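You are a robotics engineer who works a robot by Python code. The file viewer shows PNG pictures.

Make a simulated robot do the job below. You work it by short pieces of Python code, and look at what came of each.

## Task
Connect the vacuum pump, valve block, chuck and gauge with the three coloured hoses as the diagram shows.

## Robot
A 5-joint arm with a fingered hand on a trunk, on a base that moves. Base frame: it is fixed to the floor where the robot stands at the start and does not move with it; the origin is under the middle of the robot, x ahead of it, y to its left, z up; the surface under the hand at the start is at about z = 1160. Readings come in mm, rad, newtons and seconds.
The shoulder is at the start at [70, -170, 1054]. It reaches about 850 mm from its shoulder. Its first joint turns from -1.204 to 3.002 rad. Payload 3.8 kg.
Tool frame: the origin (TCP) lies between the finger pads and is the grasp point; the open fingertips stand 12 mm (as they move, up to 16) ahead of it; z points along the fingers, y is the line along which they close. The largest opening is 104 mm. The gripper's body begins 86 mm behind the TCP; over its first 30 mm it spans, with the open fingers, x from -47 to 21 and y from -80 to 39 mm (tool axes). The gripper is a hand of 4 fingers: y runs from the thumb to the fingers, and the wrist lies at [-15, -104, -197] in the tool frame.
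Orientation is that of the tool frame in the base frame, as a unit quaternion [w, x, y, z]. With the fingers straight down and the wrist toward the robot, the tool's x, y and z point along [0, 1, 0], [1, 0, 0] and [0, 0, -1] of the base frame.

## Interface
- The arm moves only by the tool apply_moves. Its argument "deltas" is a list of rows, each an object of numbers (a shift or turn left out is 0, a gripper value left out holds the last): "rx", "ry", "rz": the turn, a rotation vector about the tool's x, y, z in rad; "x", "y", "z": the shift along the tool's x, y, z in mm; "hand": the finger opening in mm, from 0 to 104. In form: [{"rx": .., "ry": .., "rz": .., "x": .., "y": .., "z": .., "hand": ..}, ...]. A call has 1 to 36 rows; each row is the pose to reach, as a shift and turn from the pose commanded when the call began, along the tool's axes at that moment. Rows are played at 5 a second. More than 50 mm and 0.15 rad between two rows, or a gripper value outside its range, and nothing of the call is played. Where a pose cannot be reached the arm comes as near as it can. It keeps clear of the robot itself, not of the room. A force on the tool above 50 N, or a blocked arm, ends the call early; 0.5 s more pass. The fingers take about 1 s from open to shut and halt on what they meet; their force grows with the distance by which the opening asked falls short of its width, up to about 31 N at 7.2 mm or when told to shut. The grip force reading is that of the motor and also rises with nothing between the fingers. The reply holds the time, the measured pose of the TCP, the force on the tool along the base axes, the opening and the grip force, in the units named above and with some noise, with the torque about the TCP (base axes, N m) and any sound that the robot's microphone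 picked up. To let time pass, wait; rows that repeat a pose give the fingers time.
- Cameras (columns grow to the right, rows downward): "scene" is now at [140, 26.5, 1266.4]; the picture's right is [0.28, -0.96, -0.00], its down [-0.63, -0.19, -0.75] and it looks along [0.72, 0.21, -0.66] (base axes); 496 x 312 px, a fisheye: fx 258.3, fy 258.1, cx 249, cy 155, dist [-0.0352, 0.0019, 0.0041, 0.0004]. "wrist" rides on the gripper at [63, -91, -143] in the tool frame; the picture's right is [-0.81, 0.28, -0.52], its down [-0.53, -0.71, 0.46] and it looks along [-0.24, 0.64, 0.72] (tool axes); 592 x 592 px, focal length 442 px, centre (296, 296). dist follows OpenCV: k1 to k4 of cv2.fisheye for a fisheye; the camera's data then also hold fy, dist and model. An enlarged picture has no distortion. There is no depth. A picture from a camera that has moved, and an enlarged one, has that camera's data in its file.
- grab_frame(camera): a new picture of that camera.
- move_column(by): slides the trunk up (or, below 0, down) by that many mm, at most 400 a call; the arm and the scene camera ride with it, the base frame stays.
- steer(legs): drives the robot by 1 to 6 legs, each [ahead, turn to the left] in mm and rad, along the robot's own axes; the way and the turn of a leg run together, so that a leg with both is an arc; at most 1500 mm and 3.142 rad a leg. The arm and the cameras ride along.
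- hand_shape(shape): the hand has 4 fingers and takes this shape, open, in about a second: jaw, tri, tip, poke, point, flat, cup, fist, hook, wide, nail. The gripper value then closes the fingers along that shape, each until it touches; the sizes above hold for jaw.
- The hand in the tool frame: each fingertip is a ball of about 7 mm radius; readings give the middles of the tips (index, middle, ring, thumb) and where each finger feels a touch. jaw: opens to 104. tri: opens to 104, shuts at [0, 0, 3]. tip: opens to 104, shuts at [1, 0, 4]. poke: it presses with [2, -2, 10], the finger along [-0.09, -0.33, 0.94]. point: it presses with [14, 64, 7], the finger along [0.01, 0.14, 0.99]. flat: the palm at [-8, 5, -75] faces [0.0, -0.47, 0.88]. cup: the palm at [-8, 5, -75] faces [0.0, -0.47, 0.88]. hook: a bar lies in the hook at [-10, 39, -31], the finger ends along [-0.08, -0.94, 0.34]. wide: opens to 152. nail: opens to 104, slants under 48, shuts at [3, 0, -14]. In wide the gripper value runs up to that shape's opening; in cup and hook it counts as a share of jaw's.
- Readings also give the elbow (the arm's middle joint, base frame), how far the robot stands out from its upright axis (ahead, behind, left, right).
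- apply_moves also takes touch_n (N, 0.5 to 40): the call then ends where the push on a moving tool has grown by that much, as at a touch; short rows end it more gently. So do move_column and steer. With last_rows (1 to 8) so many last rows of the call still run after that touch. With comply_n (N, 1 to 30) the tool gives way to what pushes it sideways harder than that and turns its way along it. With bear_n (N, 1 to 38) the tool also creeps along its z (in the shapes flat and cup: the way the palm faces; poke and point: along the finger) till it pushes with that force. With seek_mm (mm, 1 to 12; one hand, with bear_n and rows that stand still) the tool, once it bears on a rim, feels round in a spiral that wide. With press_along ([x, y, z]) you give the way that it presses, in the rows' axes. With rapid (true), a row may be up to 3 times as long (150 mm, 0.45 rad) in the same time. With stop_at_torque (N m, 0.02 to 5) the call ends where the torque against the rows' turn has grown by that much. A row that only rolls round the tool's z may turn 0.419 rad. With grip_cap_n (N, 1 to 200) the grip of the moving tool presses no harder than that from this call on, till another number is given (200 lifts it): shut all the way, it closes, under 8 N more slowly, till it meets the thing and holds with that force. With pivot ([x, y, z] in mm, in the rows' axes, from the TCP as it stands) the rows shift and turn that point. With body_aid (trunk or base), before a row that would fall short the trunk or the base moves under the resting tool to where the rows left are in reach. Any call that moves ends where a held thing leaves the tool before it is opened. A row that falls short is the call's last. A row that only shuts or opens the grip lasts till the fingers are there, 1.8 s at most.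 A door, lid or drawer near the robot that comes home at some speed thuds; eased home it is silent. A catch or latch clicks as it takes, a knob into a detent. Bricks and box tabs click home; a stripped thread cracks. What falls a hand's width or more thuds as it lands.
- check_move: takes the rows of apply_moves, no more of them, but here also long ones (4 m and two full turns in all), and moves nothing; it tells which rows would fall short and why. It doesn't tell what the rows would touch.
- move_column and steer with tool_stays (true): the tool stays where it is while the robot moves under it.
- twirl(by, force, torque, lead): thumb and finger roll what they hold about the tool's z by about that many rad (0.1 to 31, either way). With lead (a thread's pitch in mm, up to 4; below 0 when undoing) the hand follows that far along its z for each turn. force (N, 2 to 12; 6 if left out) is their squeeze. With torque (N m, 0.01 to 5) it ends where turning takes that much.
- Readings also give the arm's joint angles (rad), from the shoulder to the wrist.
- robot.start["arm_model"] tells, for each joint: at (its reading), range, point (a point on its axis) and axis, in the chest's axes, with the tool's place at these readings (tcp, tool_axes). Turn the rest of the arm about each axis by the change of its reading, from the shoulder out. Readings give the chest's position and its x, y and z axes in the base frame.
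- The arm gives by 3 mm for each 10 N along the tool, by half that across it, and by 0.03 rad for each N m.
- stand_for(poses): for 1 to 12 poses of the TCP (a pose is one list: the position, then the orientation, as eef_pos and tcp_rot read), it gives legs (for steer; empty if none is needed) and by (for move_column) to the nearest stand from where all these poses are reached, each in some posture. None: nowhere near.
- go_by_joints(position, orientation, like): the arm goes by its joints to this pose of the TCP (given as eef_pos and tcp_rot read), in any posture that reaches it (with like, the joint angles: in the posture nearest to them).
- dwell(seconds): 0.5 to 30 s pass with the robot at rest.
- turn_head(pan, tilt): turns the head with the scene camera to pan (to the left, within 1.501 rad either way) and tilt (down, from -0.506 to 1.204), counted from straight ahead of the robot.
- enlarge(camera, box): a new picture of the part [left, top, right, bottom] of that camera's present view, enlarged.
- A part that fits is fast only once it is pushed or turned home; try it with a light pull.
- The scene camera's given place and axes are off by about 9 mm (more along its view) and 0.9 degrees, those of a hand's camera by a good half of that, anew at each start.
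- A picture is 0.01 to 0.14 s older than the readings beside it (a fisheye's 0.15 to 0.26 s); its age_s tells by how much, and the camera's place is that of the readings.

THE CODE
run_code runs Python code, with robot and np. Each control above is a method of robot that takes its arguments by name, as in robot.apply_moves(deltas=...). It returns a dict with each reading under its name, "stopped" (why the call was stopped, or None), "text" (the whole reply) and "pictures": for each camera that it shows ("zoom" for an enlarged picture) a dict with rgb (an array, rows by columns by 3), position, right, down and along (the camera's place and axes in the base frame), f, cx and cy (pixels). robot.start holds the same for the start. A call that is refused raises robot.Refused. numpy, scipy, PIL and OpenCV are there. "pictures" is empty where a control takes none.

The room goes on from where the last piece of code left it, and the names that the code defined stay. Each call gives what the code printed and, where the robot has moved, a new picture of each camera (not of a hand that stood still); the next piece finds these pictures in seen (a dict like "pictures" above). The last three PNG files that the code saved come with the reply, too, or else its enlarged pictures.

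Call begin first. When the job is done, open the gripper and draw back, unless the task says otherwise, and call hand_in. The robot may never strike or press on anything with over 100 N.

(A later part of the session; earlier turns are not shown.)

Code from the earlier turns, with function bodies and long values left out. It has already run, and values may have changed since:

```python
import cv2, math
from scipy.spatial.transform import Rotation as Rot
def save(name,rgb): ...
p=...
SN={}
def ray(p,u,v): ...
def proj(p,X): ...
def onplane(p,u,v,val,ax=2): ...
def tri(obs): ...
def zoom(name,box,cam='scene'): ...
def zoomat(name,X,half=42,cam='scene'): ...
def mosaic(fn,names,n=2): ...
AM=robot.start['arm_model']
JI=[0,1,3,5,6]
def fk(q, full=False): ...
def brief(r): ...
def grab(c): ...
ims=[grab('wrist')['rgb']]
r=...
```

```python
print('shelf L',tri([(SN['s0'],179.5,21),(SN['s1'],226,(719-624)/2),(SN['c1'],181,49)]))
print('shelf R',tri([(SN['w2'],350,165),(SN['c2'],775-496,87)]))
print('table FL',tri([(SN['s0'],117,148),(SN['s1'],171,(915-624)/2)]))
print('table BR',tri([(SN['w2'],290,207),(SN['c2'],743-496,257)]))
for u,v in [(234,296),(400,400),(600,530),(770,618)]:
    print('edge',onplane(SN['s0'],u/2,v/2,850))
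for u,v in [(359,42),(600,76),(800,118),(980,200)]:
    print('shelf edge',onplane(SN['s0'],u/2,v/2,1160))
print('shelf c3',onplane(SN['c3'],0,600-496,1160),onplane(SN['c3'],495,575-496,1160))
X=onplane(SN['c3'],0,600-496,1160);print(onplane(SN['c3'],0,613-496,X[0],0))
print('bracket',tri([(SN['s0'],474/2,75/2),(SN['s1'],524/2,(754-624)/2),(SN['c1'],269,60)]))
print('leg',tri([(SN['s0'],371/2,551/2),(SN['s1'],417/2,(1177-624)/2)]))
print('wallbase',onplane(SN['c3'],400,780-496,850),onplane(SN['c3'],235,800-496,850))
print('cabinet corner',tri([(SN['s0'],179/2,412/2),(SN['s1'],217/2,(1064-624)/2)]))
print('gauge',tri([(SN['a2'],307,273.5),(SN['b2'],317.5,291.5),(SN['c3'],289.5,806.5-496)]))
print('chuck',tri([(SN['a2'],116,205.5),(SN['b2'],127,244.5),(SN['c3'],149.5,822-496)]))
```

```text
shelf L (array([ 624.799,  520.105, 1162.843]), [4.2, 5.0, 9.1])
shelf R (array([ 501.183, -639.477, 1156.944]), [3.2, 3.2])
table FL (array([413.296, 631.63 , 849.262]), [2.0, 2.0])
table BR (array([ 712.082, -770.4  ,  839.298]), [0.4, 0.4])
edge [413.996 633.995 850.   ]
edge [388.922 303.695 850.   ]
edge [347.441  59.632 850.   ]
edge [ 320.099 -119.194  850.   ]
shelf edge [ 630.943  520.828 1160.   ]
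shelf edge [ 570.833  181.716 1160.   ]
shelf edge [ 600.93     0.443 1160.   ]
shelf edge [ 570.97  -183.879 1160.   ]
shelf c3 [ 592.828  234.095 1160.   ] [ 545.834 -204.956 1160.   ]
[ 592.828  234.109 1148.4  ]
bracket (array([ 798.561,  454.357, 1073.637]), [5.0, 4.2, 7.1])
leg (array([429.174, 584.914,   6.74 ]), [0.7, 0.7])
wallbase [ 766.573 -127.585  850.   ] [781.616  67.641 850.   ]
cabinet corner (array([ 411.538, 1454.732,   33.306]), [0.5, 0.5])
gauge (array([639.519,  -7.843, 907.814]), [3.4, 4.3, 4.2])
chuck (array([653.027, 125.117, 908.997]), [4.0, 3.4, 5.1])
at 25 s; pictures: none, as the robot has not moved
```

```python
def Rz(a): return Rot.from_rotvec([0,0,a]).as_matrix()
def q2R(q): return Rot.from_quat([q[1],q[2],q[3],q[0]]).as_matrix()
def R2q(R):
    q=Rot.from_matrix(R).as_quat(); return [float(q[3]),float(q[0]),float(q[1]),float(q[2])]
RNG=np.array(AM['range'])
P0,Rt0,pts0=fk([0]*7,True)
SH=np.array([69.9,-169.5,0.1]); W0=pts0[5]; E0=pts0[3]
Wtool=Rt0.T@(W0-P0); Atool=Rt0.T@np.array([0,0,-1.0]); print(Wtool,Atool)
def Rx(a): return np.array([[1,0,0],[0,math.cos(a),-math.sin(a)],[0,math.sin(a),math.cos(a)]])
def Ry(a): return np.array([[math.cos(a),0,math.sin(a)],[0,1,0],[-math.sin(a),0,math.cos(a)]])
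def Rz(a): return np.array([[math.cos(a),-math.sin(a),0],[math.sin(a),math.cos(a),0],[0,0,1]])
def fk2(q):
    R1=Ry(-q[0])@Rx(-q[1]); E=SH+R1@(E0-SH); R2=R1@Ry(-q[3]); Wr=E+R2@(W0-E0); R3=R2@Ry(-q[5])@Rz(-q[6])
    return Wr+R3@(P0-W0),R3@Rt0,E,Wr
for q in [AM['at'],[0.5,0.6,0,1.0,0,-0.7,1.2]]:
    a=fk(q);b=fk2(q);print(a[0]-b[0],np.abs(a[1]-b[1]).max())
LF=np.linalg.norm(W0-E0)
Q0=np.linspace(RNG[0,0],RNG[0,1],420)
def ik(P,R,base):
    """all (q, chest z) that give tool pose P,R from base (x,y,h)"""
    Rb=Rz(base[2]); Pc=Rb.T@(np.array(P,float)-[base[0],base[1],0]); Rc=Rb.T@R
    Wr=Pc+Rc@Wtool; a=Rc@Atool; a=a/np.linalg.norm(a)
    def f(q0):
        c,s=np.cos(q0),np.sin(q0)
        ez=np.stack([-s,0*s,c],-1); ex=np.stack([c,0*s,s],-1)
        # n = cos(q1) y - sin(q1) ez ; n.a=0
        q1=np.arctan2(a[1],ez@a); q1=np.where(q1<-0.5,q1+np.pi,q1); q1=np.where(q1>np.pi-0.5,q1-np.pi,q1)
        n=np.cos(q1)[...,None]*np.array([0,1,0])-np.sin(q1)[...,None]*ez
        e3=np.sin(q1)[...,None]*np.array([0,1,0])+np.cos(q1)[...,None]*ez
        D=Wr-SH; nz=np.where(np.abs(n[...,2])<1e-9,1e-9,n[...,2])
        zc=(n@D)/nz
        Dz=D-zc[...,None]*np.array([0,0,1])
        lx=(Dz*ex).sum(-1)-(E0-SH)[0]; lz=(Dz*e3).sum(-1)-(E0-SH)[2]
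        return np.hypot(lx,lz)-LF,q1,zc,lx,lz
    g=f(Q0)[0]; out=[]
    for i in np.where(g[:-1]*g[1:]<0)[0]:
        lo,hi=Q0[i],Q0[i+1];gl=g[i]
        for _ in range(14):
            m=(lo+hi)/2;gm=f(np.array(m))[0]
            if gm*gl>0: lo=m
            else: hi=m
        gm,q1,zc,lx,lz=f(np.array(m))
        if abs(gm)>2: continue
        F=W0-E0; q3=math.atan2(lx,-lz)-math.atan2(F[0],-F[2])
        R2=Ry(-m)@Rx(-q1)@Ry(-q3); al=R2.T@a; q5=math.atan2(al[0],-al[2])
        M=(R2@Ry(-q5)).T@Rc@Rt0.T; q6=-math.atan2(M[1,0],M[0,0])
        q=np.array([m,q1,0,q3,0,q5,q6],float)
        mg=min(min(q[j]-RNG[j,0],RNG[j,1]-q[j]) for j in JI)
        if mg>0 and 560<zc<1480: out.append((q,float(zc),mg))
    return out
def graspR(yaw,th,phi=0,pitch=0):
    # plug axis = Rz(yaw) x ; tool tilted th forward; phi roll about plug axis
    x=np.array([math.cos(th),0,math.sin(th)]);z=np.array([math.sin(th),0,-math.cos(th)]);y=np.cross(z,x)
    return Rz(yaw)@Ry(-pitch)@Rx(phi)@np.column_stack([x,y,z])
def edge_d(x,y):
    # distance of point from the bench rectangle
    u=np.array([math.cos(-0.11),math.sin(-0.11)]);v=np.array([-u[1],u[0]]);d=np.array([x,y])-[413,632]
    return math.hypot(max(-(d@u),0),max(d@v,0))
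def links(q,zc,base):
    P,R,E,Wr=fk2(q);Rb=Rz(base[2]);o=np.array([base[0],base[1],zc])
    return Rb@SH+o,Rb@E+o,Rb@Wr+o
def sens(P,R,base,q,zc,d):
    s=ik(np.array(P)+d,R,base)
    if not s: return None
    b=min(s,key=lambda t:np.abs(t[0]-q).max()); return b[1]-zc,np.abs(b[0]-q).max(),b[2]
import time
t=time.time()
R=graspR(-0.1,math.radians(30));P=np.array([675,256,897.])
res=[]
for bx in range(-100,121,40):
  for by in range(100,1001,75):
    if edge_d(bx,by)<335: continue
    for bh in np.arange(-1.2,0.61,0.15):
        for q,zc,mg in ik(P,R,(bx,by,bh)):
            if mg<0.15: continue
            a=sens(P,R,(bx,by,bh),q,zc,np.array([-20,2,0]));b=sens(P,R,(bx,by,bh),q,zc,np.array([2,20,0]))
            if a is None or b is None: continue
            res.append((abs(a[0])+0.5*abs(b[0])+100*(a[1]+b[1]),bx,by,round(bh,2),q.round(2),round(zc),round(a[0]),round(b[0]),links(q,zc,(bx,by,bh))[1].round()))
res.sort(key=lambda t:t[0])
for x in res[:25]: print(x)
print(len(res),time.time()-t)
```

```text
[ -15.049 -104.479 -197.207] [0.    0.602 0.799]
[0.002 0.09  0.003] 0.00012990249285926446
[0.022 0.01  0.008] 9.443788471012043e-05
(np.float64(24.47046149685133), 60, 625, np.float64(0.6), array([-0.22,  0.8 ,  0.  ,  1.24,  0.  , -1.17,  2.57]), 1435, 2, -13, array([ 332.,  310., 1198.]))
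(np.float64(27.212854182483753), 60, 700, np.float64(0.6), array([-0.14,  0.8 ,  0.  ,  0.86,  0.  , -0.84,  2.52]), 1469, 3, -8, array([ 347.,  396., 1231.]))
(np.float64(28.752377780307228), 60, 550, np.float64(0.6), array([-0.2 ,  0.8 ,  0.  ,  1.56,  0.  , -1.5 ,  2.56]), 1378, 2, -21, array([ 336.,  238., 1141.]))
(np.float64(29.148316598269844), 100, 775, np.float64(0.45), array([-0.1 ,  0.81,  0.  ,  0.83,  0.  , -0.74,  2.38]), 1460, 3, -8, array([ 350.,  434., 1224.]))
(np.float64(29.3551069998818), 20, 625, np.float64(0.6), array([-0.07,  0.8 ,  0.  ,  1.11,  0.  , -1.14,  2.47]), 1422, 6, -14, array([ 321.,  330., 1184.]))
(np.float64(30.169468468537758), 60, 700, np.float64(0.45), array([-0.07,  0.81,  0.  ,  1.14,  0.  , -1.07,  2.36]), 1413, 6, -13, array([ 315.,  362., 1178.]))
(np.float64(30.52022569025071), 60, 850, np.float64(0.6), array([ 1.38,  1.5 ,  0.  ,  1.  ,  0.  , -1.77,  1.03]), 820, -14, -8, array([429., 487., 844.]))
(np.float64(31.282521502862423), 60, 850, np.float64(0.45), array([ 1.33,  1.32,  0.  ,  1.07,  0.  , -1.8 ,  1.09]), 833, -16, -5, array([421., 471., 842.]))
(np.float64(32.58351572836559), 100, 775, np.float64(0.3), array([-0.01,  0.8 ,  0.  ,  1.09,  0.  , -0.95,  2.21]), 1409, 7, -13, array([ 315.,  409., 1172.]))
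(np.float64(33.08710253947348), 20, 700, np.float64(0.6), array([ 0.03,  0.81,  0.  ,  0.7 ,  0.  , -0.81,  2.39]), 1453, 9, -6, array([ 342.,  418., 1218.]))
(np.float64(33.92009494806821), 60, 850, np.float64(0.3), array([ 1.27,  1.13,  0.  ,  1.13,  0.  , -1.8 ,  1.15]), 861, -20, -2, array([408., 459., 846.]))
(np.float64(34.1829112361239), 60, 625, np.float64(0.45), array([-0.1 ,  0.81,  0.  ,  1.5 ,  0.  , -1.4 ,  2.38]), 1358, 7, -21, array([ 310.,  284., 1122.]))
(np.float64(34.3509531926156), 20, 550, np.float64(0.6), array([-0.07,  0.8 ,  0.  ,  1.44,  0.  , -1.48,  2.46]), 1363, 7, -23, array([ 322.,  256., 1125.]))
(np.float64(34.5670958663739), -20, 775, np.float64(0.6), array([ 1.22,  1.35,  0.  ,  1.03,  0.  , -1.77,  1.25]), 857, -20, -3, array([386., 446., 860.]))
(np.float64(35.60711367805878), 60, 775, np.float64(0.45), array([ 0.08,  0.81,  0.  ,  0.68,  0.  , -0.71,  2.25]), 1444, 9, -6, array([ 348.,  453., 1212.]))
(np.float64(36.05431540124231), -20, 625, np.float64(0.6), array([ 0.07,  0.81,  0.  ,  1.  ,  0.  , -1.13,  2.36]), 1398, 12, -14, array([ 311.,  348., 1167.]))
(np.float64(36.159781191147125), 100, 925, np.float64(0.45), array([ 1.44,  1.41,  0.  ,  0.88,  0.  , -1.63,  0.95]), 844, -16, -12, array([434., 526., 866.]))
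(np.float64(36.576298177196236), 20, 700, np.float64(0.45), array([ 0.08,  0.81,  0.  ,  1.04,  0.  , -1.07,  2.25]), 1390, 12, -14, array([ 307.,  378., 1159.]))
(np.float64(36.884501525906046), 100, 925, np.float64(0.6), array([ 1.47,  1.59,  0.  ,  0.81,  0.  , -1.58,  0.9 ]), 845, -15, -15, array([441., 542., 875.]))
(np.float64(37.42715248396992), 100, 925, np.float64(0.3), array([ 1.39,  1.23,  0.  ,  0.94,  0.  , -1.65,  1.  ]), 855, -18, -10, array([424., 513., 864.]))
(np.float64(37.95635050408565), 20, 850, np.float64(0.6), array([ 1.33,  1.45,  0.  ,  0.88,  0.  , -1.65,  1.1 ]), 853, -19, -10, array([402., 497., 872.]))
(np.float64(38.49844896143149), -60, 700, np.float64(0.6), array([ 1.09,  1.24,  0.  ,  1.13,  0.  , -1.84,  1.42]), 892, -24, 4, array([367., 398., 866.]))
(np.float64(38.84861898328765), -20, 775, np.float64(0.45), array([ 1.14,  1.16,  0.  ,  1.11,  0.  , -1.77,  1.32]), 896, -24, 1, array([373., 431., 867.]))
(np.float64(38.95451227120016), 60, 775, np.float64(0.3), array([ 0.15,  0.79,  0.  ,  1.  ,  0.  , -0.96,  2.1 ]), 1385, 13, -13, array([ 310.,  422., 1152.]))
(np.float64(39.05998329883883), 20, 850, np.float64(0.45), array([ 1.28,  1.27,  0.  ,  0.96,  0.  , -1.67,  1.16]), 872, -21, -7, array([393., 482., 871.]))
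92 0.7555522918701172
at 25 s; pictures: none, as the robot has not moved
```

```python
ST={}
def upd(r):
    ST.update({k:v for k,v in r.items() if k not in('pictures',)}); return r
def state():
    r=robot.dwell(seconds=0.5); return upd(r)
def base_now():
    c=ST['chest position'];ax=ST['chest axes'][0]
    return (c[0],c[1],math.atan2(ax[1],ax[0]))
def pose_q(q,base=None,zc=None):
    base=base or base_now(); zc=ST['chest position'][2] if zc is None else zc
    P,R,E,Wr=fk2(q);Rb=Rz(base[2]); return Rb@P+[base[0],base[1],zc],Rb@R
def goq(q):
    P,R=pose_q(q)
    r=robot.go_by_joints(position=[float(x) for x in P],orientation=R2q(R),like=[float(x) for x in q]);upd(r);brief(r);return r
state()
P,R=pose_q(ST['joint angles']);print(P,ST['eef_pos'],R2q(R),ST['tcp_rot'])
for q in [[0.2,-0.15,0,1.9,0,-0.5,0.0],[0.3,-0.15,0,1.9,0,-1.0,1.5],[0.2,-0.2,0,2.0,0,-0.9,-1.5]]:
    P,R,E,Wr=fk2(q);print(P,R.T.round(2).tolist(),E,Wr)
```

```text
[ 152.213 -389.99  1321.452] [152.4, -390.4, 1321.2] [6.703380438518518e-05, 0.8623268296935908, 0.506352084356979, 3.105499509439841e-05] [0.0, 0.863, 0.506, 0.0]
[ 646.154 -102.626 -232.024] [[-0.03, 0.99, 0.15], [0.58, -0.1, 0.81], [0.81, 0.11, -0.57]] [ 165.593 -118.721 -323.005] [ 425.454 -128.284 -206.213]
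[ 652.179  -73.451 -231.346] [[0.36, -0.05, 0.93], [0.62, -0.74, -0.28], [0.7, 0.67, -0.24]] [ 197.372 -118.721 -311.837] [ 444.275 -128.284 -169.686]
[ 620.608 -130.618 -259.243] [[-0.27, 0.25, -0.93], [0.56, 0.82, 0.05], [0.78, -0.51, -0.36]] [ 165.005 -102.008 -320.106] [ 412.058 -120.148 -179.054]
at 25 s; pictures: scene, wrist
```

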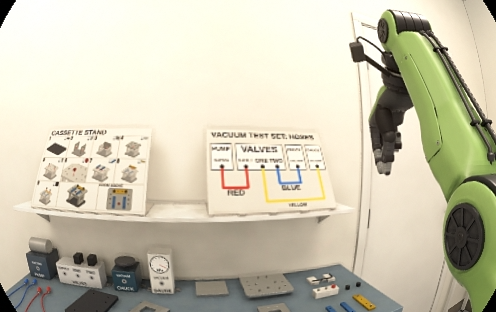

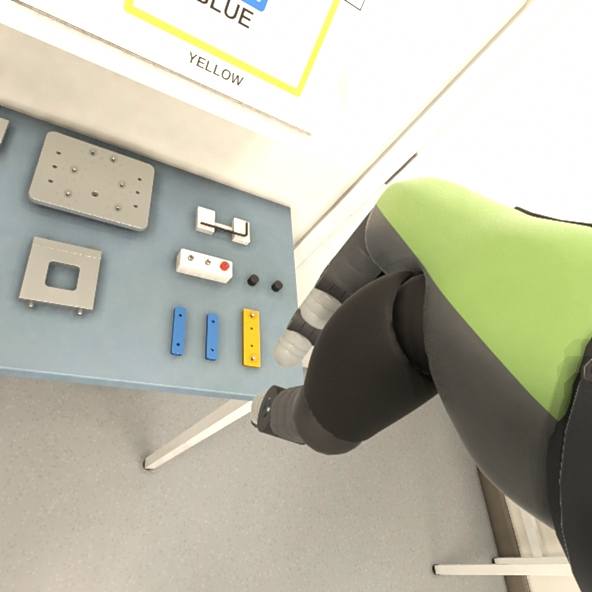

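```python
best=[]
rng=np.random.default_rng(0)
cam=np.array([140,0,215.])
for i in range(20000):
    q=np.array([rng.uniform(0.3,1.6),rng.uniform(-0.25,0.3),0,rng.uniform(1,2.3),0,rng.uniform(-1.9,0),rng.uniform(-2.5,2.5)])
    P,R,E,Wr=fk2(q);d=cam-P;L=np.linalg.norm(d)
    if P[0]>600 or P[2]<-50: continue
    best.append((-(R[:,0]@d/L)+L/3000,q.round(2),P.round(),L))
best.sort(key=lambda t:t[0])
for b in best[:5]: print(b)
q=best[0][1]
goq(q)
def lookat(X):
    b=base_now();c=np.array(ST['chest position'])+Rz(b[2])@[60,0,230]
    d=Rz(b[2]).T@(np.array(X)-c)
    pan=float(np.clip(math.atan2(d[1],d[0]),-1.5,1.5));tilt=float(np.clip(math.atan2(-d[2],math.hypot(d[0],d[1])),-0.5,1.2))
    upd(robot.turn_head(pan=pan,tilt=tilt))
lookat(ST['eef_pos'])
P=np.array(ST['eef_pos']);R=q2R(ST['tcp_rot'])
p=zoomat('hs',P-50*R[:,2],half=65)
im=p['rgb'].copy()
for y in range(-60,61,20):
    for z in range(-100,21,20):
        u,v=proj(p,P+R@[0,y,z]);cv2.circle(im,(int(u),int(v)),2,(255,0,0) if (y or z) else (0,0,255),-1)
save('hs.png',cv2.resize(im,None,fx=1.6,fy=1.6))
```

```text
(np.float64(-0.8363419561139327), array([ 0.62,  0.12,  0.  ,  2.21,  0.  , -0.04,  1.19]), array([ 485., -140.,  205.]), np.float64(371.96864965940995))
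(np.float64(-0.8314382102095417), array([ 0.46,  0.13,  0.  ,  2.25,  0.  , -0.06,  1.39]), array([ 492., -139.,  148.]), np.float64(384.50279211505375))
(np.float64(-0.8297252818282382), array([ 0.38,  0.11,  0.  ,  2.24,  0.  , -0.06,  1.25]), array([ 508., -138.,  111.]), np.float64(406.93319454195625))
(np.float64(-0.8285836921358538), array([ 0.78, -0.11,  0.  ,  2.23,  0.  , -0.01,  1.05]), array([ 430., -125.,  278.]), np.float64(322.3663719168961))
(np.float64(-0.8250491274346621), array([ 1.13,  0.26,  0.  ,  2.26,  0.  , -0.03,  1.26]), array([ 305., -144.,  375.]), np.float64(271.6681706197451))
Traceback (most recent call last):
  File "code14", line 13, in <module>
    goq(q)
    ~~~^^^
  File "code13", line 15, in goq
    r=robot.go_by_joints(position=[float(x) for x in P],orientation=R2q(R),like=[float(x) for x in q]);upd(r);brief(r);return r
Refused: it found no way there; nothing moved
at 25 s; pictures: scene, wrist
```

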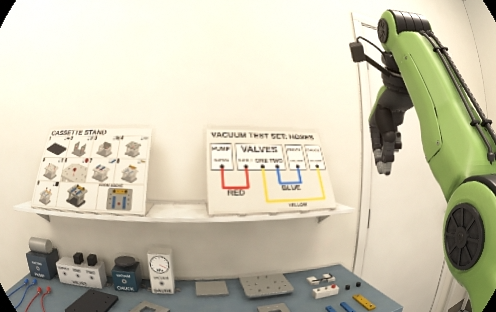

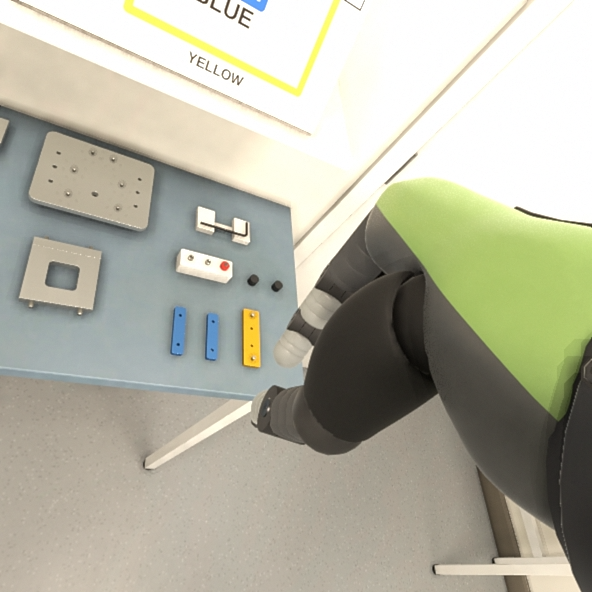

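```python
def cur(): return np.array(ST['eef_pos'],float),q2R(ST['tcp_rot'])
def rows_for(poses,ref=None):
    P,R=ref or cur();out=[]
    for Pi,Ri in poses:
        d=R.T@(np.array(Pi)-P);rv=Rot.from_matrix(R.T@Ri).as_rotvec()
        out.append(dict(x=float(d[0]),y=float(d[1]),z=float(d[2]),rx=float(rv[0]),ry=float(rv[1]),rz=float(rv[2])))
    return out
def play(poses,quiet=False,**kw):
    for i in range(0,len(poses),34):
        r=robot.apply_moves(deltas=rows_for(poses[i:i+34]),**kw);upd(r)
        if r['stopped']: break
    if not quiet or r['stopped']: brief(r)
    return r
def qpath(q0,q1,smm=30,srad=0.09):
    q0=np.array(q0,float);q1=np.array(q1,float)
    ts=np.linspace(0,1,400);ps=[pose_q(q0+(q1-q0)*t) for t in ts]
    out=[];last=ps[0]
    for p in ps[1:]:
        if np.linalg.norm(p[0]-last[0])>smm or Rot.from_matrix(last[1].T@p[1]).magnitude()>srad: out.append(p);last=p
    out.append(ps[-1]);return out
def moveq(q,**kw):
    return play(qpath(ST['joint angles'],q),**kw)
q=np.array([0.62,0.12,0,2.21,0,-0.04,1.19])
qm=np.array([1.2,0.1,0,1.7,0,-1.6,0.3])
for a,b in [(ST['joint angles'],qm),(qm,q)]:
    ps=qpath(a,b);print(len(ps),np.array([p[0] for p in ps])[::3].round().tolist())
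print(robot.check_move(deltas=rows_for(qpath(ST['joint angles'],qm)))['text'])
```

```text
9 [[172.0, -409.0, 1308.0], [219.0, -465.0, 1255.0], [229.0, -508.0, 1183.0]]
19 [[215.0, -516.0, 1148.0], [220.0, -511.0, 1174.0], [211.0, -496.0, 1201.0], [188.0, -471.0, 1226.0], [152.0, -437.0, 1246.0], [104.0, -398.0, 1258.0], [53.0, -358.0, 1260.0]]
every row is in reach
fingertips at the last pose, as now bent (base frame): [[219.0, -525.0, 1145.0], [175.0, -508.0, 1172.0], [158.0, -517.0, 1173.0], [204.0, -506.0, 1129.0]]
at 25 s; pictures: scene, wrist
```

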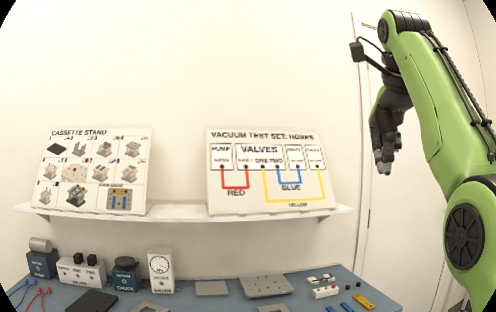

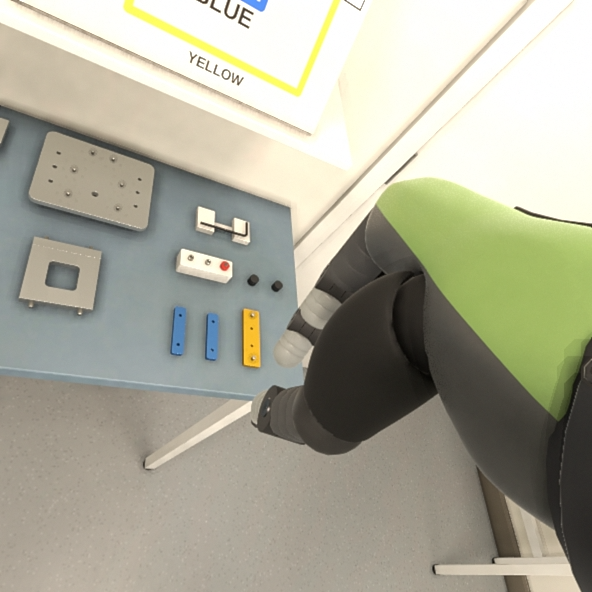

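```python
moveq(qm);moveq(q)
def lookat(X):
    b=base_now();c=np.array(ST['chest position'])+Rz(b[2])@[60,0,230]
    d=Rz(b[2]).T@(np.array(X)-c)
    pan=float(np.clip(math.atan2(d[1],d[0]),-1.5,1.5));tilt=float(np.clip(math.atan2(-d[2],math.hypot(d[0],d[1])),-0.5,1.2))
    upd(robot.turn_head(pan=pan,tilt=tilt))
lookat(ST['eef_pos'])
P,R=cur()
p=zoomat('hs',P-50*R[:,2],half=65)
im=p['rgb'].copy()
for y in range(-60,61,20):
    for z in range(-100,21,20):
        u,v=proj(p,P+R@[0,y,z]);cv2.circle(im,(int(u),int(v)),2,(255,0,0) if (y or z) else (0,0,255),-1)
save('hs.png',cv2.resize(im,None,fx=1.6,fy=1.6));print(ST['fingertips'],ST['gripper_width'])
```

```text
{'stopped': None, 'time_s': 27.4, 'eef_pos': [210.6, -514.7, 1139.6], 'tcp_rot': [0.234, 0.866, 0.369, 0.243], 'ft_force': [-0.5, 0.6, -0.3], 'moment': [-0.01, 0.02, -0.01], 'gripper_width': 13.8, 'grip_force': 0.0, 'joint angles': [1.197, 0.098, 0.0, 1.702, 0.0, -1.597, 0.298], 'robot x, y, heading': [-303.1, 0.1, -0.508], 'chest position': [-301.6, -0.4, 1054.7]}
  >> joints allow a turn about the tool's z of: [0.0, 0.0]
{'stopped': None, 'time_s': 31.6, 'eef_pos': [52.9, -357.2, 1260.1], 'tcp_rot': [0.382, 0.316, 0.304, 0.814], 'ft_force': [0.0, -0.3, 0.3], 'moment': [-0.02, -0.01, -0.01], 'gripper_width': 13.8, 'grip_force': 0.1, 'joint angles': [0.618, 0.119, 0.0, 2.213, 0.0, -0.044, 1.187], 'robot x, y, heading': [-303.1, 0.1, -0.508], 'chest position': [-301.7, -0.4, 1054.7]}
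  >> joints allow a turn about the tool's z of: [0.0, 0.0]
[[-0.6, 14.2, 4.0], [-8.3, -3.9, -46.9], [-25.3, -7.2, -56.2], [-0.6, -15.0, 2.6]] 13.8
at 33 s; pictures: scene, wrist, hs.png
```

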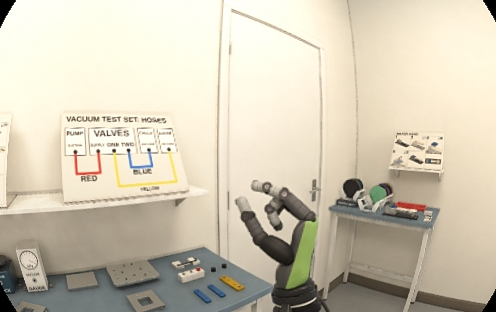

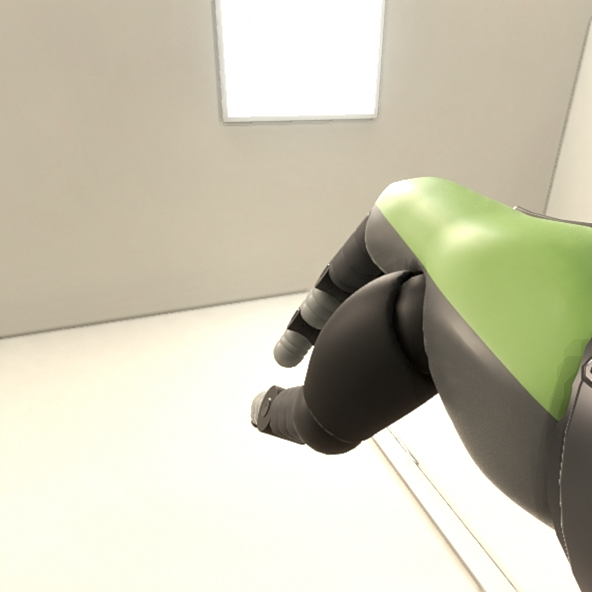

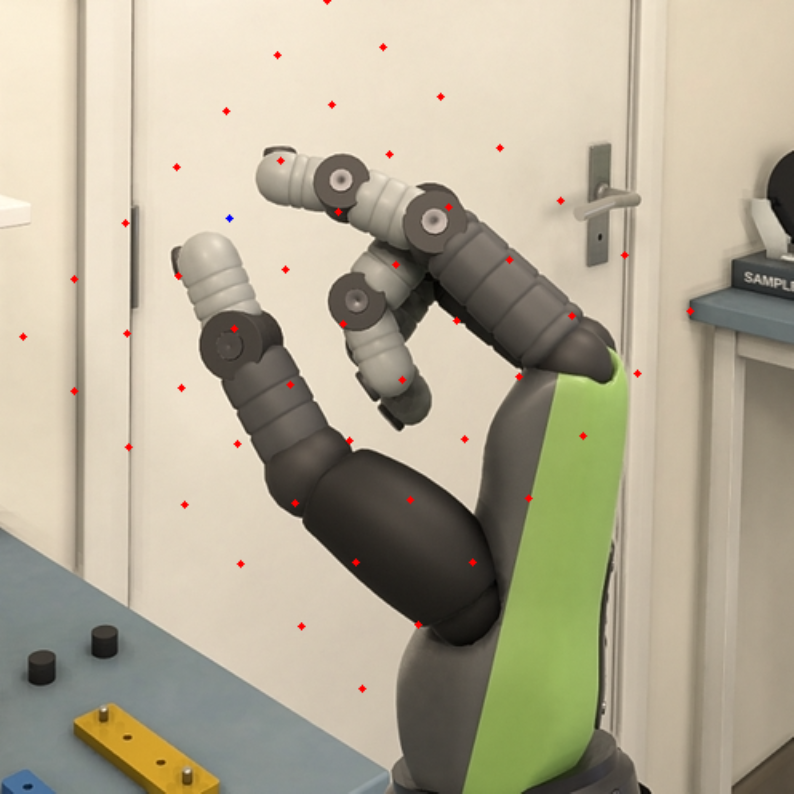

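```python
P,R=cur()
for ax in range(3):
  for s in (1,-1):
    d=np.zeros(3);d[ax]=s
    print(ax,s,robot.check_move(deltas=rows_for([(P+d*k,R) for k in range(10,121,10)]))['text'].split('fingertips at')[0][:600])
pl={'blue1':[(83,249),(102,228)],'blue2':[(128,257),(146,233)],'red1':[(138,311),(152,283)],'red2':[(191,316),(202,286)]}
for k,(a,b) in pl.items():
    A=onplane(SN['a1'],*a,860);B=onplane(SN['a1'],*b,860);print(k,A,B,math.degrees(math.atan2(*(B-A)[[1,0]])),np.linalg.norm(B-A))
```

```text
0 1 would fall short: row 1, 2, 3, 4, 5, 6, 7, 8, 9, 10, 11, 12 (row 1: the arm can't take that pose from this posture; short by 8.0 mm and 0.0 rad; no clear posture reaches the last pose from here; it does with the base 200.0 mm ahead and 0.0 to the left and the trunk moved by -300.0; with body_aid the robot looks for a place from which the rows are in reach)

0 -1 would fall short: row 1, 2, 3, 4, 5, 6, 7, 8, 9, 10, 11, 12 (row 1: the arm can't take that pose from this posture; short by 8.0 mm and 0.0 rad; no clear posture reaches the last pose from here; it does with the base -100.0 mm ahead and 0.0 to the left and the trunk moved by -150.0; with body_aid the robot looks for a place from which the rows are in reach)

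1 1 would fall short: row 1, 2, 3, 4, 5, 6, 7, 8, 9, 10, 11, 12 (row 1: the arm can't take that pose from this posture; short by 9.0 mm and 0.0 rad; the last pose is in reach with the trunk moved by -250.0 mm; with body_aid the robot looks for a place from which the rows are in reach)

1 -1 would fall short: row 1, 2, 3, 4, 5, 6, 7, 8, 9, 10, 11, 12 (row 1: the arm can't take that pose from this posture; short by 9.0 mm and 0.0 rad; no clear posture reaches the last pose from here; it does with the tool turned by [-0.14, 0.209, 0.07] rad about the base axes; with body_aid the robot looks for a place from which the rows are in reach)

2 1 would fall short: row 3, 4, 5, 6, 7, 8, 9, 10, 11, 12 (row 3: the arm can't take that pose from this posture; short by 10.0 mm and 0.0 rad; the last pose is in reach with the trunk moved by 100.0 mm; with body_aid the robot looks for a place from which the rows are in reach)

2 -1 would fall short: row 4, 5, 6, 7, 8, 9, 10, 11, 12 (row 4: the arm can't take that pose from this posture; short by 10.0 mm and 0.0 rad; the last pose is in reach with the trunk moved by 150.0 mm; with body_aid the robot looks for a place from which the rows are in reach)

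blue1 [649.705 555.95  860.   ] [684.478 564.276 860.   ] 13.466269300782539 35.75525867849588
blue2 [657.188 515.988 860.   ] [695.411 526.653 860.   ] 15.589896242285787 39.68282947583857
red1 [598.555 461.593 860.   ] [634.931 475.683 860.   ] 21.173864802432167 39.00938743429811
red2 [612.015 423.165 860.   ] [649.925 439.239 860.   ] 22.977191258023574 41.177002762559674
at 33 s; pictures: scene, wrist
```

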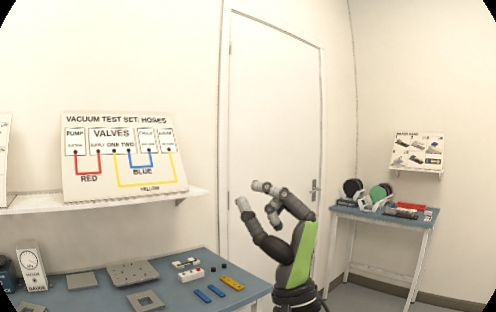

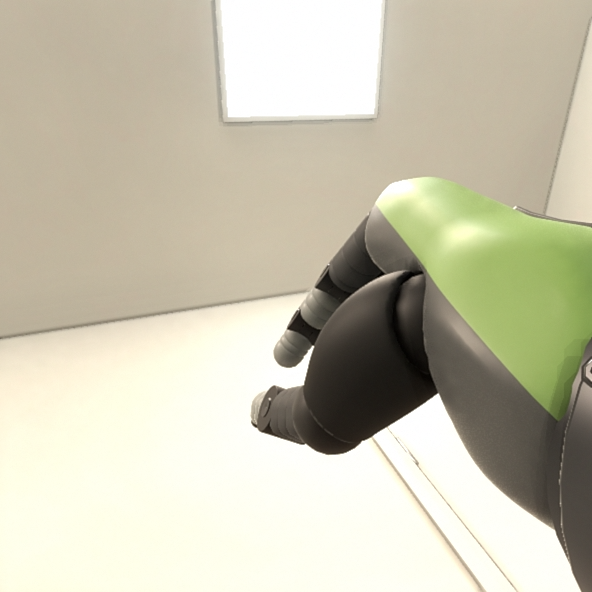

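```python
YAW=-0.105
U=np.array([math.cos(YAW),math.sin(YAW),0]);V=np.array([-U[1],U[0],0]);Z=np.array([0,0,1.])
def tf(X): X=np.array(X,float);return np.stack([X@U,X@V,X[...,2]],-1)
BOX={'shelf':([562,800],[-600,590],[1143,1163]),'poster':([575,800],[-600,560],[1160,1520]),'table':([340,780],[-720,675],[810,850]),
     'dev':([665,780],[-5,640],[850,1005]),'wall':([770,900],[-2000,2000],[0,2500])}
def boxd(X,b):
    T=tf(X);lo=np.array([x[0] for x in b]);hi=np.array([x[1] for x in b])
    return np.linalg.norm(np.maximum(np.maximum(lo-T,T-hi),0),axis=-1)
def clear(q,zc,base,detail=False):
    S,E,Wr=links(q,zc,base);P,R=pose_q(q,base,zc)
    pts=[S+(E-S)*t for t in (0.3,0.6,0.8,1)]+[E+(Wr-E)*t for t in (0.2,0.4,0.6,0.8,1)]+[P+R@np.array(x) for x in ([-15,-70,-152],[-12,-30,-100],[63,-91,-143])]
    rad=np.array([65,65,65,70,58,52,48,45,45,45,42,28])
    pts=np.array(pts);d={k:(boxd(pts,b)-rad) for k,b in BOX.items()}
    if detail: return {k:(round(float(v.min())),int(v.argmin())) for k,v in d.items()}
    return min(v.min() for v in d.values())
def search(P,R,xs,ys,hs,mgmin=0.12,cmin=20,emin=335):
    out=[]
    for bx in xs:
        for by in ys:
            if edge_d(bx,by)<emin: continue
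            for bh in hs:
                for q,zc,mg in ik(P,R,(bx,by,bh)):
                    if mg<mgmin: continue
                    c=clear(q,zc,(bx,by,bh))
                    if c>=cmin: out.append(dict(b=(bx,by,round(float(bh),2)),q=q.round(2),zc=round(zc),mg=round(mg,2),c=round(c)))
    return out
TH=math.radians(35)
t=time.time()
xs=range(-200,201,50);hs=np.arange(-1.2,1.51,0.3)
for nm,P,yaw in [('blue2',(676,520,860),0.27),('red1',(615,467,860),0.37),('y1',(445,-157,860),-1.58)]:
    o=search(np.array(P,float),graspR(yaw,TH),xs,range(int(P[1])-400,int(P[1])+800,60),hs)
    print(nm,len(o),time.time()-t)
    for h in sorted(set(x['b'][2] for x in o)):
        print('  h',h,[(x['b'][0],x['b'][1],x['zc']) for x in o if x['b'][2]==h][::2])
```

```text
blue2 234 1.200103759765625
  h -0.9 [(150, 1080, 796), (150, 1140, 995)]
  h -0.3 [(50, 1080, 1297), (100, 1020, 1227), (150, 1200, 741), (200, 1020, 1391), (200, 1200, 694)]
  h 0.0 [(-50, 1020, 1210), (0, 960, 1185), (0, 1140, 847), (50, 1020, 1359), (50, 1200, 844), (100, 960, 1289), (100, 1200, 773), (150, 960, 1304), (150, 1200, 731), (200, 900, 1229), (200, 1020, 1377), (200, 1260, 760)]
  h 0.3 [(-150, 960, 1113), (-100, 900, 1207), (-100, 1020, 877), (-50, 840, 1168), (-50, 960, 1334), (0, 840, 1218), (0, 960, 1359), (50, 840, 1241), (50, 960, 1362), (50, 1140, 766), (100, 780, 1163), (100, 900, 1302), (100, 1020, 1400), (100, 1260, 899), (150, 900, 1284), (150, 1020, 1333), (150, 1260, 830), (200, 1200, 1295), (200, 1260, 800)]
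  h 0.6 [(-200, 840, 1177), (-200, 900, 1144), (-150, 720, 1102), (-150, 840, 1286), (-150, 1020, 942), (-100, 780, 1281), (-100, 900, 1359), (-100, 1080, 908), (-50, 780, 1303), (-50, 900, 1384), (-50, 1140, 928), (0, 780, 1309), (0, 900, 1379), (0, 1140, 835), (50, 780, 1305), (50, 900, 1356), (50, 1020, 1413), (50, 1140, 793), (100, 780, 1293), (100, 1140, 1317), (100, 1200, 837), (150, 1200, 1292), (150, 1260, 935), (200, 1260, 905)]
  h 0.9 [(-200, 600, 1172), (-200, 660, 1257), (-200, 840, 865), (-150, 540, 1098), (-150, 660, 1314), (-150, 780, 1359), (-100, 540, 1189), (-100, 660, 1340), (-100, 780, 1398), (-50, 540, 1215), (-50, 660, 1348), (-50, 780, 1403), (-50, 1080, 868), (0, 600, 1297), (0, 720, 1374), (0, 960, 1398), (0, 1140, 925), (50, 660, 1332), (50, 1140, 873), (100, 1140, 1289), (100, 1200, 1114), (150, 1140, 1311), (150, 1200, 1177), (200, 1200, 986)]
  h 1.2 [(-200, 420, 1149), (-200, 480, 1266), (-200, 780, 826), (-150, 420, 1252), (-150, 540, 1369), (-150, 900, 837), (-100, 420, 1289), (-100, 540, 1396), (-100, 660, 1436), (-100, 1020, 960), (-50, 480, 1363), (-50, 600, 1429), (0, 420, 1298), (0, 1020, 834), (0, 1080, 1177), (50, 1020, 1330), (50, 1080, 1238), (100, 1080, 1233), (150, 1080, 1191)]
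  h 1.5 [(-200, 300, 1165), (-200, 360, 1251), (-200, 780, 869), (-150, 240, 1045), (-150, 360, 1342), (-100, 240, 1257), (-100, 360, 1397), (-100, 900, 845), (-50, 240, 1297), (-50, 360, 1424), (0, 240, 1309), (0, 780, 1421), (50, 660, 1455), (100, 960, 890), (200, 900, 1119)]
red1 237 2.5522091388702393
  h -0.9 [(100, 1027, 1119), (150, 967, 1288)]
  h -0.6 [(50, 907, 629)]
  h -0.3 [(-50, 967, 1242), (-50, 1027, 825), (50, 907, 1238), (100, 907, 1339), (150, 847, 1173), (150, 1027, 1124), (200, 907, 1448)]
  h 0.0 [(-150, 907, 1101), (-150, 967, 933), (-100, 967, 823), (-50, 847, 1178), (-50, 1027, 766), (0, 847, 1237), (0, 1087, 749), (50, 847, 1267), (50, 1147, 763), (100, 847, 1277), (150, 847, 1270), (150, 1207, 764), (200, 907, 1265), (200, 967, 1356), (200, 1087, 1261), (200, 1207, 1178)]
  h 0.3 [(-200, 847, 1227), (-200, 907, 901), (-150, 787, 1210), (-150, 907, 816), (-150, 1027, 898), (-100, 787, 1254), (-100, 1027, 802), (-50, 787, 1274), (-50, 907, 1420), (0, 727, 1197), (0, 847, 1338), (0, 1147, 830), (50, 787, 1270), (50, 907, 1359), (100, 1027, 1344), (100, 1147, 1243), (150, 1087, 1385), (150, 1207, 1217), (200, 1087, 1444), (200, 1207, 1266)]
  h 0.6 [(-200, 667, 1219), (-200, 787, 1334), (-200, 907, 839), (-150, 607, 1147), (-150, 727, 1319), (-150, 967, 813), (-100, 607, 1183), (-100, 727, 1325), (-100, 847, 1407), (-100, 1087, 926), (-50, 667, 1273), (-50, 787, 1352), (-50, 907, 1427), (-50, 1087, 836), (0, 667, 1266), (0, 787, 1323), (0, 1027, 1319), (50, 607, 1187), (50, 1027, 1412), (50, 1147, 852), (100, 1207, 998), (150, 1207, 951), (200, 1147, 1329), (200, 1207, 1194)]
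  h 0.9 [(-200, 487, 1205), (-200, 607, 1340), (-200, 847, 801), (-150, 487, 1235), (-150, 607, 1353), (-150, 727, 1405), (-100, 487, 1244), (-100, 607, 1351), (-100, 727, 1393), (-100, 847, 1417), (-100, 1027, 875), (-50, 547, 1303), (-50, 667, 1361), (-50, 1087, 953), (0, 547, 1287), (50, 547, 1263), (50, 1087, 1271), (150, 1087, 1262), (200, 1087, 1216)]
  h 1.2 [(-200, 307, 1173), (-200, 427, 1349), (-200, 547, 1407), (-200, 907, 929), (-150, 367, 1311), (-150, 487, 1401), (-150, 607, 1435), (-150, 907, 848), (-100, 307, 1226), (-100, 427, 1365), (-100, 967, 892), (-50, 427, 1353), (-50, 1027, 1022), (0, 367, 1279), (0, 1027, 983), (50, 1027, 1001), (150, 967, 1154)]
  h 1.5 [(-200, 187, 1240), (-200, 307, 1372), (-200, 787, 845), (-150, 187, 1296), (-150, 307, 1412), (-150, 427, 1457), (-150, 847, 870), (-100, 187, 1318), (-100, 307, 1427), (-100, 847, 1312), (-100, 907, 1197), (-50, 247, 1382), (-50, 847, 1300), (0, 187, 1301), (0, 907, 1160), (100, 847, 1132)]
y1 7 3.106658697128296
  h 0.3 [(50, 523, 1282)]
  h 0.6 [(-100, 103, 1390), (-50, -17, 1440), (50, 583, 937)]
at 33 s; pictures: none, as the robot has not moved
```

```python
def jac(q,base):
    P,R=pose_q(q,base,0);J=[]
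    for j in JI:
        q2=np.array(q,float);q2[j]+=1e-4;P2,R2=pose_q(q2,base,0)
        J.append(np.r_[(P2-P)/1e-4,Rot.from_matrix(R2@R.T).as_rotvec()/1e-4])
    return np.array(J).T
def nullw(q,base):
    J=jac(q,base);Sx=np.diag([1,1,1,300,300,300.]);w=np.linalg.svd(Sx@J)[0][:,-1];w=Sx@w
    return w/np.linalg.norm(w[:3])
def info(q,zc,base,ax=U):
    w=nullw(q,base);lat=np.cross(Z,ax)
    return 'wf(u,v,z)=%s roll/10mm(u,v,z)=%s'%(np.array([w[:3]@ax,w[:3]@lat,w[2]]).round(2),np.degrees(10*np.array([w[:3]@ax,w[:3]@lat,w[2]])/(w[3:]@ax)).round(1))
Pt=np.array([694,256,897.])-14*U
for phi in [-20,0,20,40]:
    R=graspR(YAW,TH,math.radians(phi))
    o=search(Pt,R,range(-150,101,50),range(-100,900,60),[0,0.3,0.6,0.9,1.2,1.465],mgmin=0.2,cmin=25)
    print('phi',phi,len(o),'wrist rel',tf(R@Wtool).round())
    for h in sorted(set(x['b'][2] for x in o)):
        oo=[x for x in o if x['b'][2]==h and x['zc']>1000]
        oo.sort(key=lambda x:abs(nullw(x['q'],x['b'])[:3]@U)-0.2*x['mg'])
        for x in oo[:2]: print('  ',x['b'],x['q'][JI],x['zc'],x['c'],info(x['q'],x['zc'],x['b']))
```

```text
phi -20 0 wrist rel [-125.  150.  108.]
phi 0 73 wrist rel [-125.  104.  153.]
   (100, 860, 0.0) [ 0.4   0.71  1.14 -1.03  1.77] 1283 37 wf(u,v,z)=[-0.69 -0.51  0.51] roll/10mm(u,v,z)=[-0.8 -0.6  0.6]
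   (100, 800, 0.0) [ 0.37  0.71  1.49 -1.36  1.79] 1215 37 wf(u,v,z)=[-0.67 -0.63  0.38] roll/10mm(u,v,z)=[-0.9 -0.9  0.5]
   (100, 800, 0.3) [-0.05  0.85  1.08 -0.87  2.31] 1391 37 wf(u,v,z)=[-0.27 -0.45  0.85] roll/10mm(u,v,z)=[-0.3 -0.5  0.9]
   (50, 740, 0.3) [ 0.08  0.83  1.28 -1.15  2.21] 1328 37 wf(u,v,z)=[-0.47 -0.56  0.68] roll/10mm(u,v,z)=[-0.6 -0.7  0.9]
   (100, 800, 0.6) [-0.25  0.87  0.64 -0.52  2.66] 1461 37 wf(u,v,z)=[-0.02 -0.11  0.99] roll/10mm(u,v,z)=[-0.  -0.1  1.3]
   (50, 560, 0.6) [-0.23  0.86  1.6  -1.49  2.64] 1351 37 wf(u,v,z)=[ 0.13  0.68 -0.72] roll/10mm(u,v,z)=[-0.2 -1.1  1.1]
   (0, 380, 0.9) [-0.12  0.81  1.52 -1.7   2.76] 1351 37 wf(u,v,z)=[-0.07 -0.77  0.63] roll/10mm(u,v,z)=[-0.1 -1.3  1.1]
   (-50, 380, 0.9) [ 0.03  0.83  1.36 -1.64  2.65] 1329 37 wf(u,v,z)=[-0.27 -0.78  0.56] roll/10mm(u,v,z)=[-0.4 -1.3  0.9]
   (-50, 200, 1.2) [ 0.12  0.79  1.16 -1.72  2.8 ] 1352 37 wf(u,v,z)=[-0.23 -0.82  0.52] roll/10mm(u,v,z)=[-0.4 -1.4  0.9]
   (-100, 200, 1.2) [ 0.26  0.86  1.03 -1.69  2.67] 1305 37 wf(u,v,z)=[-0.45 -0.8   0.4 ] roll/10mm(u,v,z)=[-0.9 -1.5  0.8]
   (-100, 80, 1.47) [ 0.4   0.89  0.59 -1.53  2.75] 1328 37 wf(u,v,z)=[-0.61 -0.68  0.41] roll/10mm(u,v,z)=[-1.6 -1.8  1.1]
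   (-150, 80, 1.47) [ 0.55  1.08  0.68 -1.7   2.52] 1185 37 wf(u,v,z)=[-0.7  -0.71  0.11] roll/10mm(u,v,z)=[-2.2 -2.2  0.3]
phi 20 57 wrist rel [-125.   46.  179.]
   (50, 680, 0.0) [ 0.45  0.4   1.07 -1.06  1.89] 1375 32 wf(u,v,z)=[-0.45 -0.82  0.37] roll/10mm(u,v,z)=[-0.4 -0.8  0.4]
   (0, 680, 0.0) [ 0.66  0.4   1.1  -1.27  1.81] 1272 32 wf(u,v,z)=[-0.6  -0.77  0.21] roll/10mm(u,v,z)=[-0.6 -0.8  0.2]
   (50, 560, 0.3) [ 0.13  0.53  1.37 -1.19  2.29] 1403 32 wf(u,v,z)=[-0.11 -0.85  0.51] roll/10mm(u,v,z)=[-0.1 -1.   0.6]
   (50, 500, 0.3) [ 0.21  0.52  1.76 -1.65  2.25] 1279 32 wf(u,v,z)=[-0.14 -0.94  0.32] roll/10mm(u,v,z)=[-0.2 -1.3  0.4]
   (0, 440, 0.6) [ 0.08  0.59  1.29 -1.23  2.57] 1422 32 wf(u,v,z)=[-0.  -0.8  0.6] roll/10mm(u,v,z)=[-0.  -1.   0.8]
   (0, 380, 0.6) [ 0.16  0.59  1.61 -1.61  2.53] 1321 32 wf(u,v,z)=[-0.01 -0.91  0.41] roll/10mm(u,v,z)=[-0.  -1.3  0.6]
   (-50, 260, 0.9) [ 0.2   0.62  1.2  -1.41  2.75] 1394 32 wf(u,v,z)=[-0.05 -0.84  0.54] roll/10mm(u,v,z)=[-0.1 -1.2  0.8]
   (-50, 320, 0.9) [ 0.17  0.62  0.91 -1.1   2.77] 1467 32 wf(u,v,z)=[-0.13 -0.69  0.71] roll/10mm(u,v,z)=[-0.2 -1.   1. ]
   (100, 860, 1.2) [ 1.87  2.27  0.57 -1.38  0.82] 1038 32 wf(u,v,z)=[ 0.37 -0.9   0.23] roll/10mm(u,v,z)=[ 1.  -2.4  0.6]
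   (-100, 80, 1.2) [ 0.49  0.71  0.81 -1.42  2.8 ] 1348 32 wf(u,v,z)=[-0.42 -0.82  0.4 ] roll/10mm(u,v,z)=[-0.8 -1.5  0.7]
phi 40 51 wrist rel [-125.  -18.  184.]
   (0, 380, 0.3) [ 0.39  0.22  0.93 -0.9   2.32] 1468 28 wf(u,v,z)=[ 0.11 -0.96  0.27] roll/10mm(u,v,z)=[ 0.1 -0.9  0.3]
   (-50, 380, 0.3) [ 0.62  0.22  0.61 -0.79  2.27] 1453 28 wf(u,v,z)=[-0.12 -0.94  0.33] roll/10mm(u,v,z)=[-0.1 -0.9  0.3]
   (-50, 260, 0.6) [ 0.43  0.33  0.9  -0.97  2.58] 1448 28 wf(u,v,z)=[ 0.14 -0.91  0.39] roll/10mm(u,v,z)=[ 0.2 -1.   0.4]
   (-50, 200, 0.6) [ 0.58  0.34  1.53 -1.75  2.53] 1208 28 wf(u,v,z)=[ 0.15 -0.98  0.09] roll/10mm(u,v,z)=[ 0.2 -1.2  0.1]
   (-100, 80, 0.9) [ 0.62  0.45  0.89 -1.24  2.75] 1343 28 wf(u,v,z)=[-0.07 -0.94  0.33] roll/10mm(u,v,z)=[-0.1 -1.2  0.4]
   (-150, 80, 0.9) [ 1.02  0.57  1.03 -1.73  2.52] 1087 28 wf(u,v,z)=[-0.4  -0.89 -0.22] roll/10mm(u,v,z)=[-0.5 -1.2 -0.3]
   (-150, -40, 1.2) [ 1.09  0.76  0.83 -1.68  2.62] 1072 28 wf(u,v,z)=[-0.55 -0.8  -0.25] roll/10mm(u,v,z)=[-1.1 -1.5 -0.5]
   (0, 740, 1.2) [ 1.95  2.07  0.55 -1.57  1.1 ] 1046 28 wf(u,v,z)=[ 0.58 -0.79  0.22] roll/10mm(u,v,z)=[ 1.9 -2.5  0.7]
   (0, 680, 1.47) [ 2.03  2.33  0.64 -1.53  1.09] 1103 28 wf(u,v,z)=[ 0.51 -0.85  0.14] roll/10mm(u,v,z)=[ 1.3 -2.1  0.3]
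   (50, 560, 1.47) [-0.82  0.62  0.24  0.43 -2.32] 1475 28 wf(u,v,z)=[ 0.62 -0.47 -0.63] roll/10mm(u,v,z)=[ 4.3 -3.3 -4.4]
at 33 s; pictures: none, as the robot has not moved
```

```python
r=upd(robot.move_column(by=300));brief(r)
b=base_now();d=np.array([-10,600])-b[:2];a=math.atan2(d[1],d[0])
r=upd(robot.steer(legs=[[0,a-b[2]]]));brief(r)
b=base_now();L=np.linalg.norm(d)
r=upd(robot.steer(legs=[[L*0.5,0]]));brief(r)
lookat([690,300,897])
SN['s3']=grab('scene')
zoomat('d1',[700,450,897],50);zoomat('d2',[690,190,897],50)
```

```text
{'stopped': None, 'time_s': 36.9, 'eef_pos': [52.0, -359.2, 1559.2], 'tcp_rot': [0.382, 0.316, 0.304, 0.814], 'ft_force': [0.1, -0.3, 0.1], 'moment': [0.02, -0.03, 0.01], 'gripper_width': 13.8, 'grip_force': 0.2, 'joint angles': [0.621, 0.119, 0.0, 2.213, 0.0, -0.047, 1.187], 'robot x, y, heading': [-303.1, 0.1, -0.508], 'chest position': [-300.7, -1.6, 1353.2]}
{'stopped': None, 'time_s': 41.1, 'eef_pos': [37.9, 372.3, 1560.3], 'tcp_rot': [-0.329, -0.002, 0.437, 0.837], 'ft_force': [0.4, 0.5, 0.5], 'moment': [0.02, 0.0, 0.03], 'gripper_width': 13.8, 'grip_force': 0.0, 'joint angles': [0.62, 0.112, 0.0, 2.21, 0.0, -0.04, 1.19], 'robot x, y, heading': [-299.1, 0.7, 1.113], 'chest position': [-301.3, -0.9, 1355.2]}
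{'stopped': None, 'time_s': 43.1, 'eef_pos': [188.3, 670.2, 1558.3], 'tcp_rot': [-0.329, -0.002, 0.437, 0.837], 'ft_force': [0.8, -0.1, 0.4], 'moment': [0.05, 0.02, 0.01], 'gripper_width': 13.8, 'grip_force': 0.1, 'joint angles': [0.62, 0.113, 0.0, 2.208, 0.0, -0.038, 1.19], 'robot x, y, heading': [-156.1, 297.5, 1.109], 'chest position': [-153.5, 299.2, 1354.0]}
at 45 s; pictures: scene, wrist, 073_zoom.png, 075_zoom.png
```

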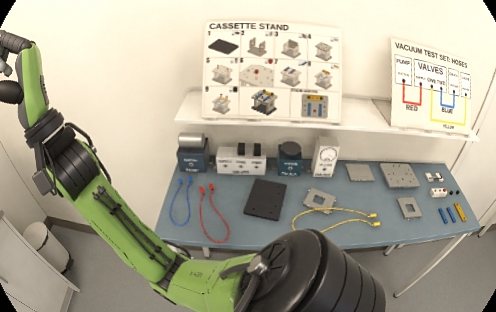

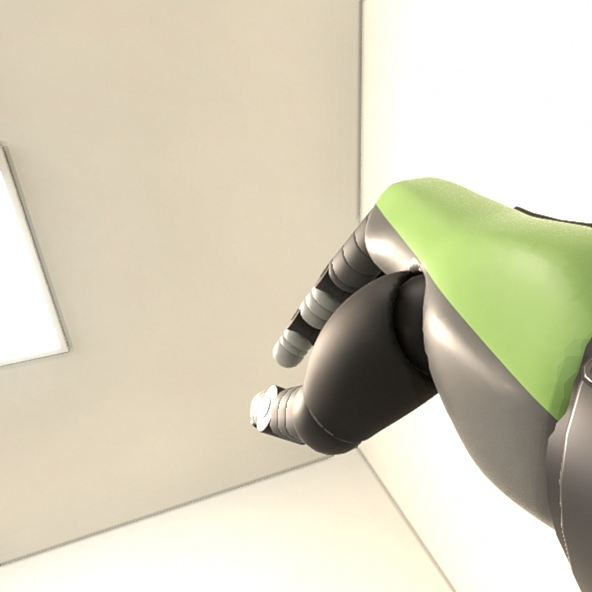

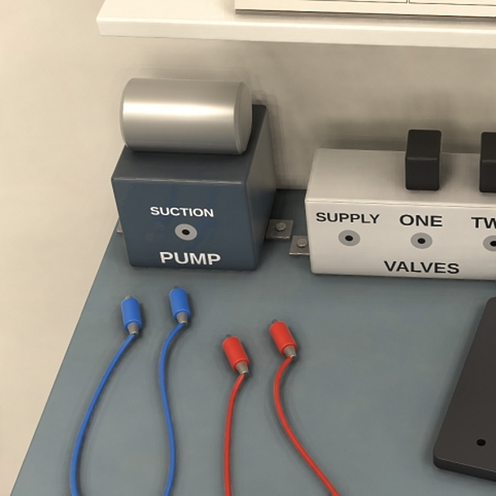

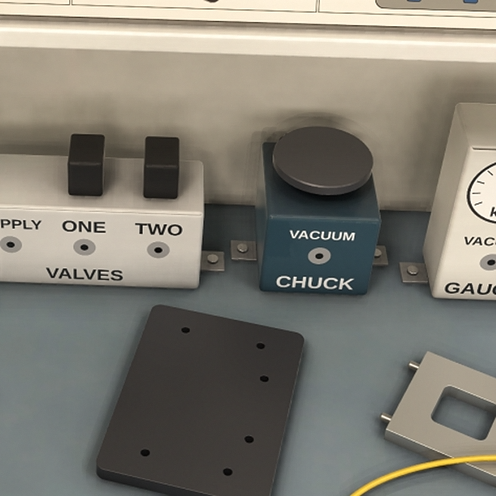

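```python
b=base_now();d=np.array([-10,600])-b[:2];print(d,math.atan2(d[1],d[0]),b)
r=upd(robot.steer(legs=[[float(np.linalg.norm(d)),0]]));brief(r)
lookat([690,380,897])
SN['s4']=grab('scene')
zoomat('e1',[680,450,897],50);zoomat('e2',[690,170,897],50)
```

```text
[145.5 304.4] 1.1249116644168347 (-155.5, 295.6, 1.109071706345451)
{'stopped': None, 'time_s': 47.4, 'eef_pos': [339.2, 978.9, 1558.7], 'tcp_rot': [-0.329, -0.002, 0.437, 0.837], 'ft_force': [0.2, -0.3, 0.7], 'moment': [0.03, 0.03, 0.03], 'gripper_width': 13.8, 'grip_force': 0.0, 'joint angles': [0.62, 0.113, 0.0, 2.21, 0.0, -0.04, 1.19], 'robot x, y, heading': [-3.2, 604.2, 1.106], 'chest position': [-0.8, 606.0, 1354.1]}
at 49 s; pictures: scene, wrist, 081_zoom.png, 083_zoom.png
```

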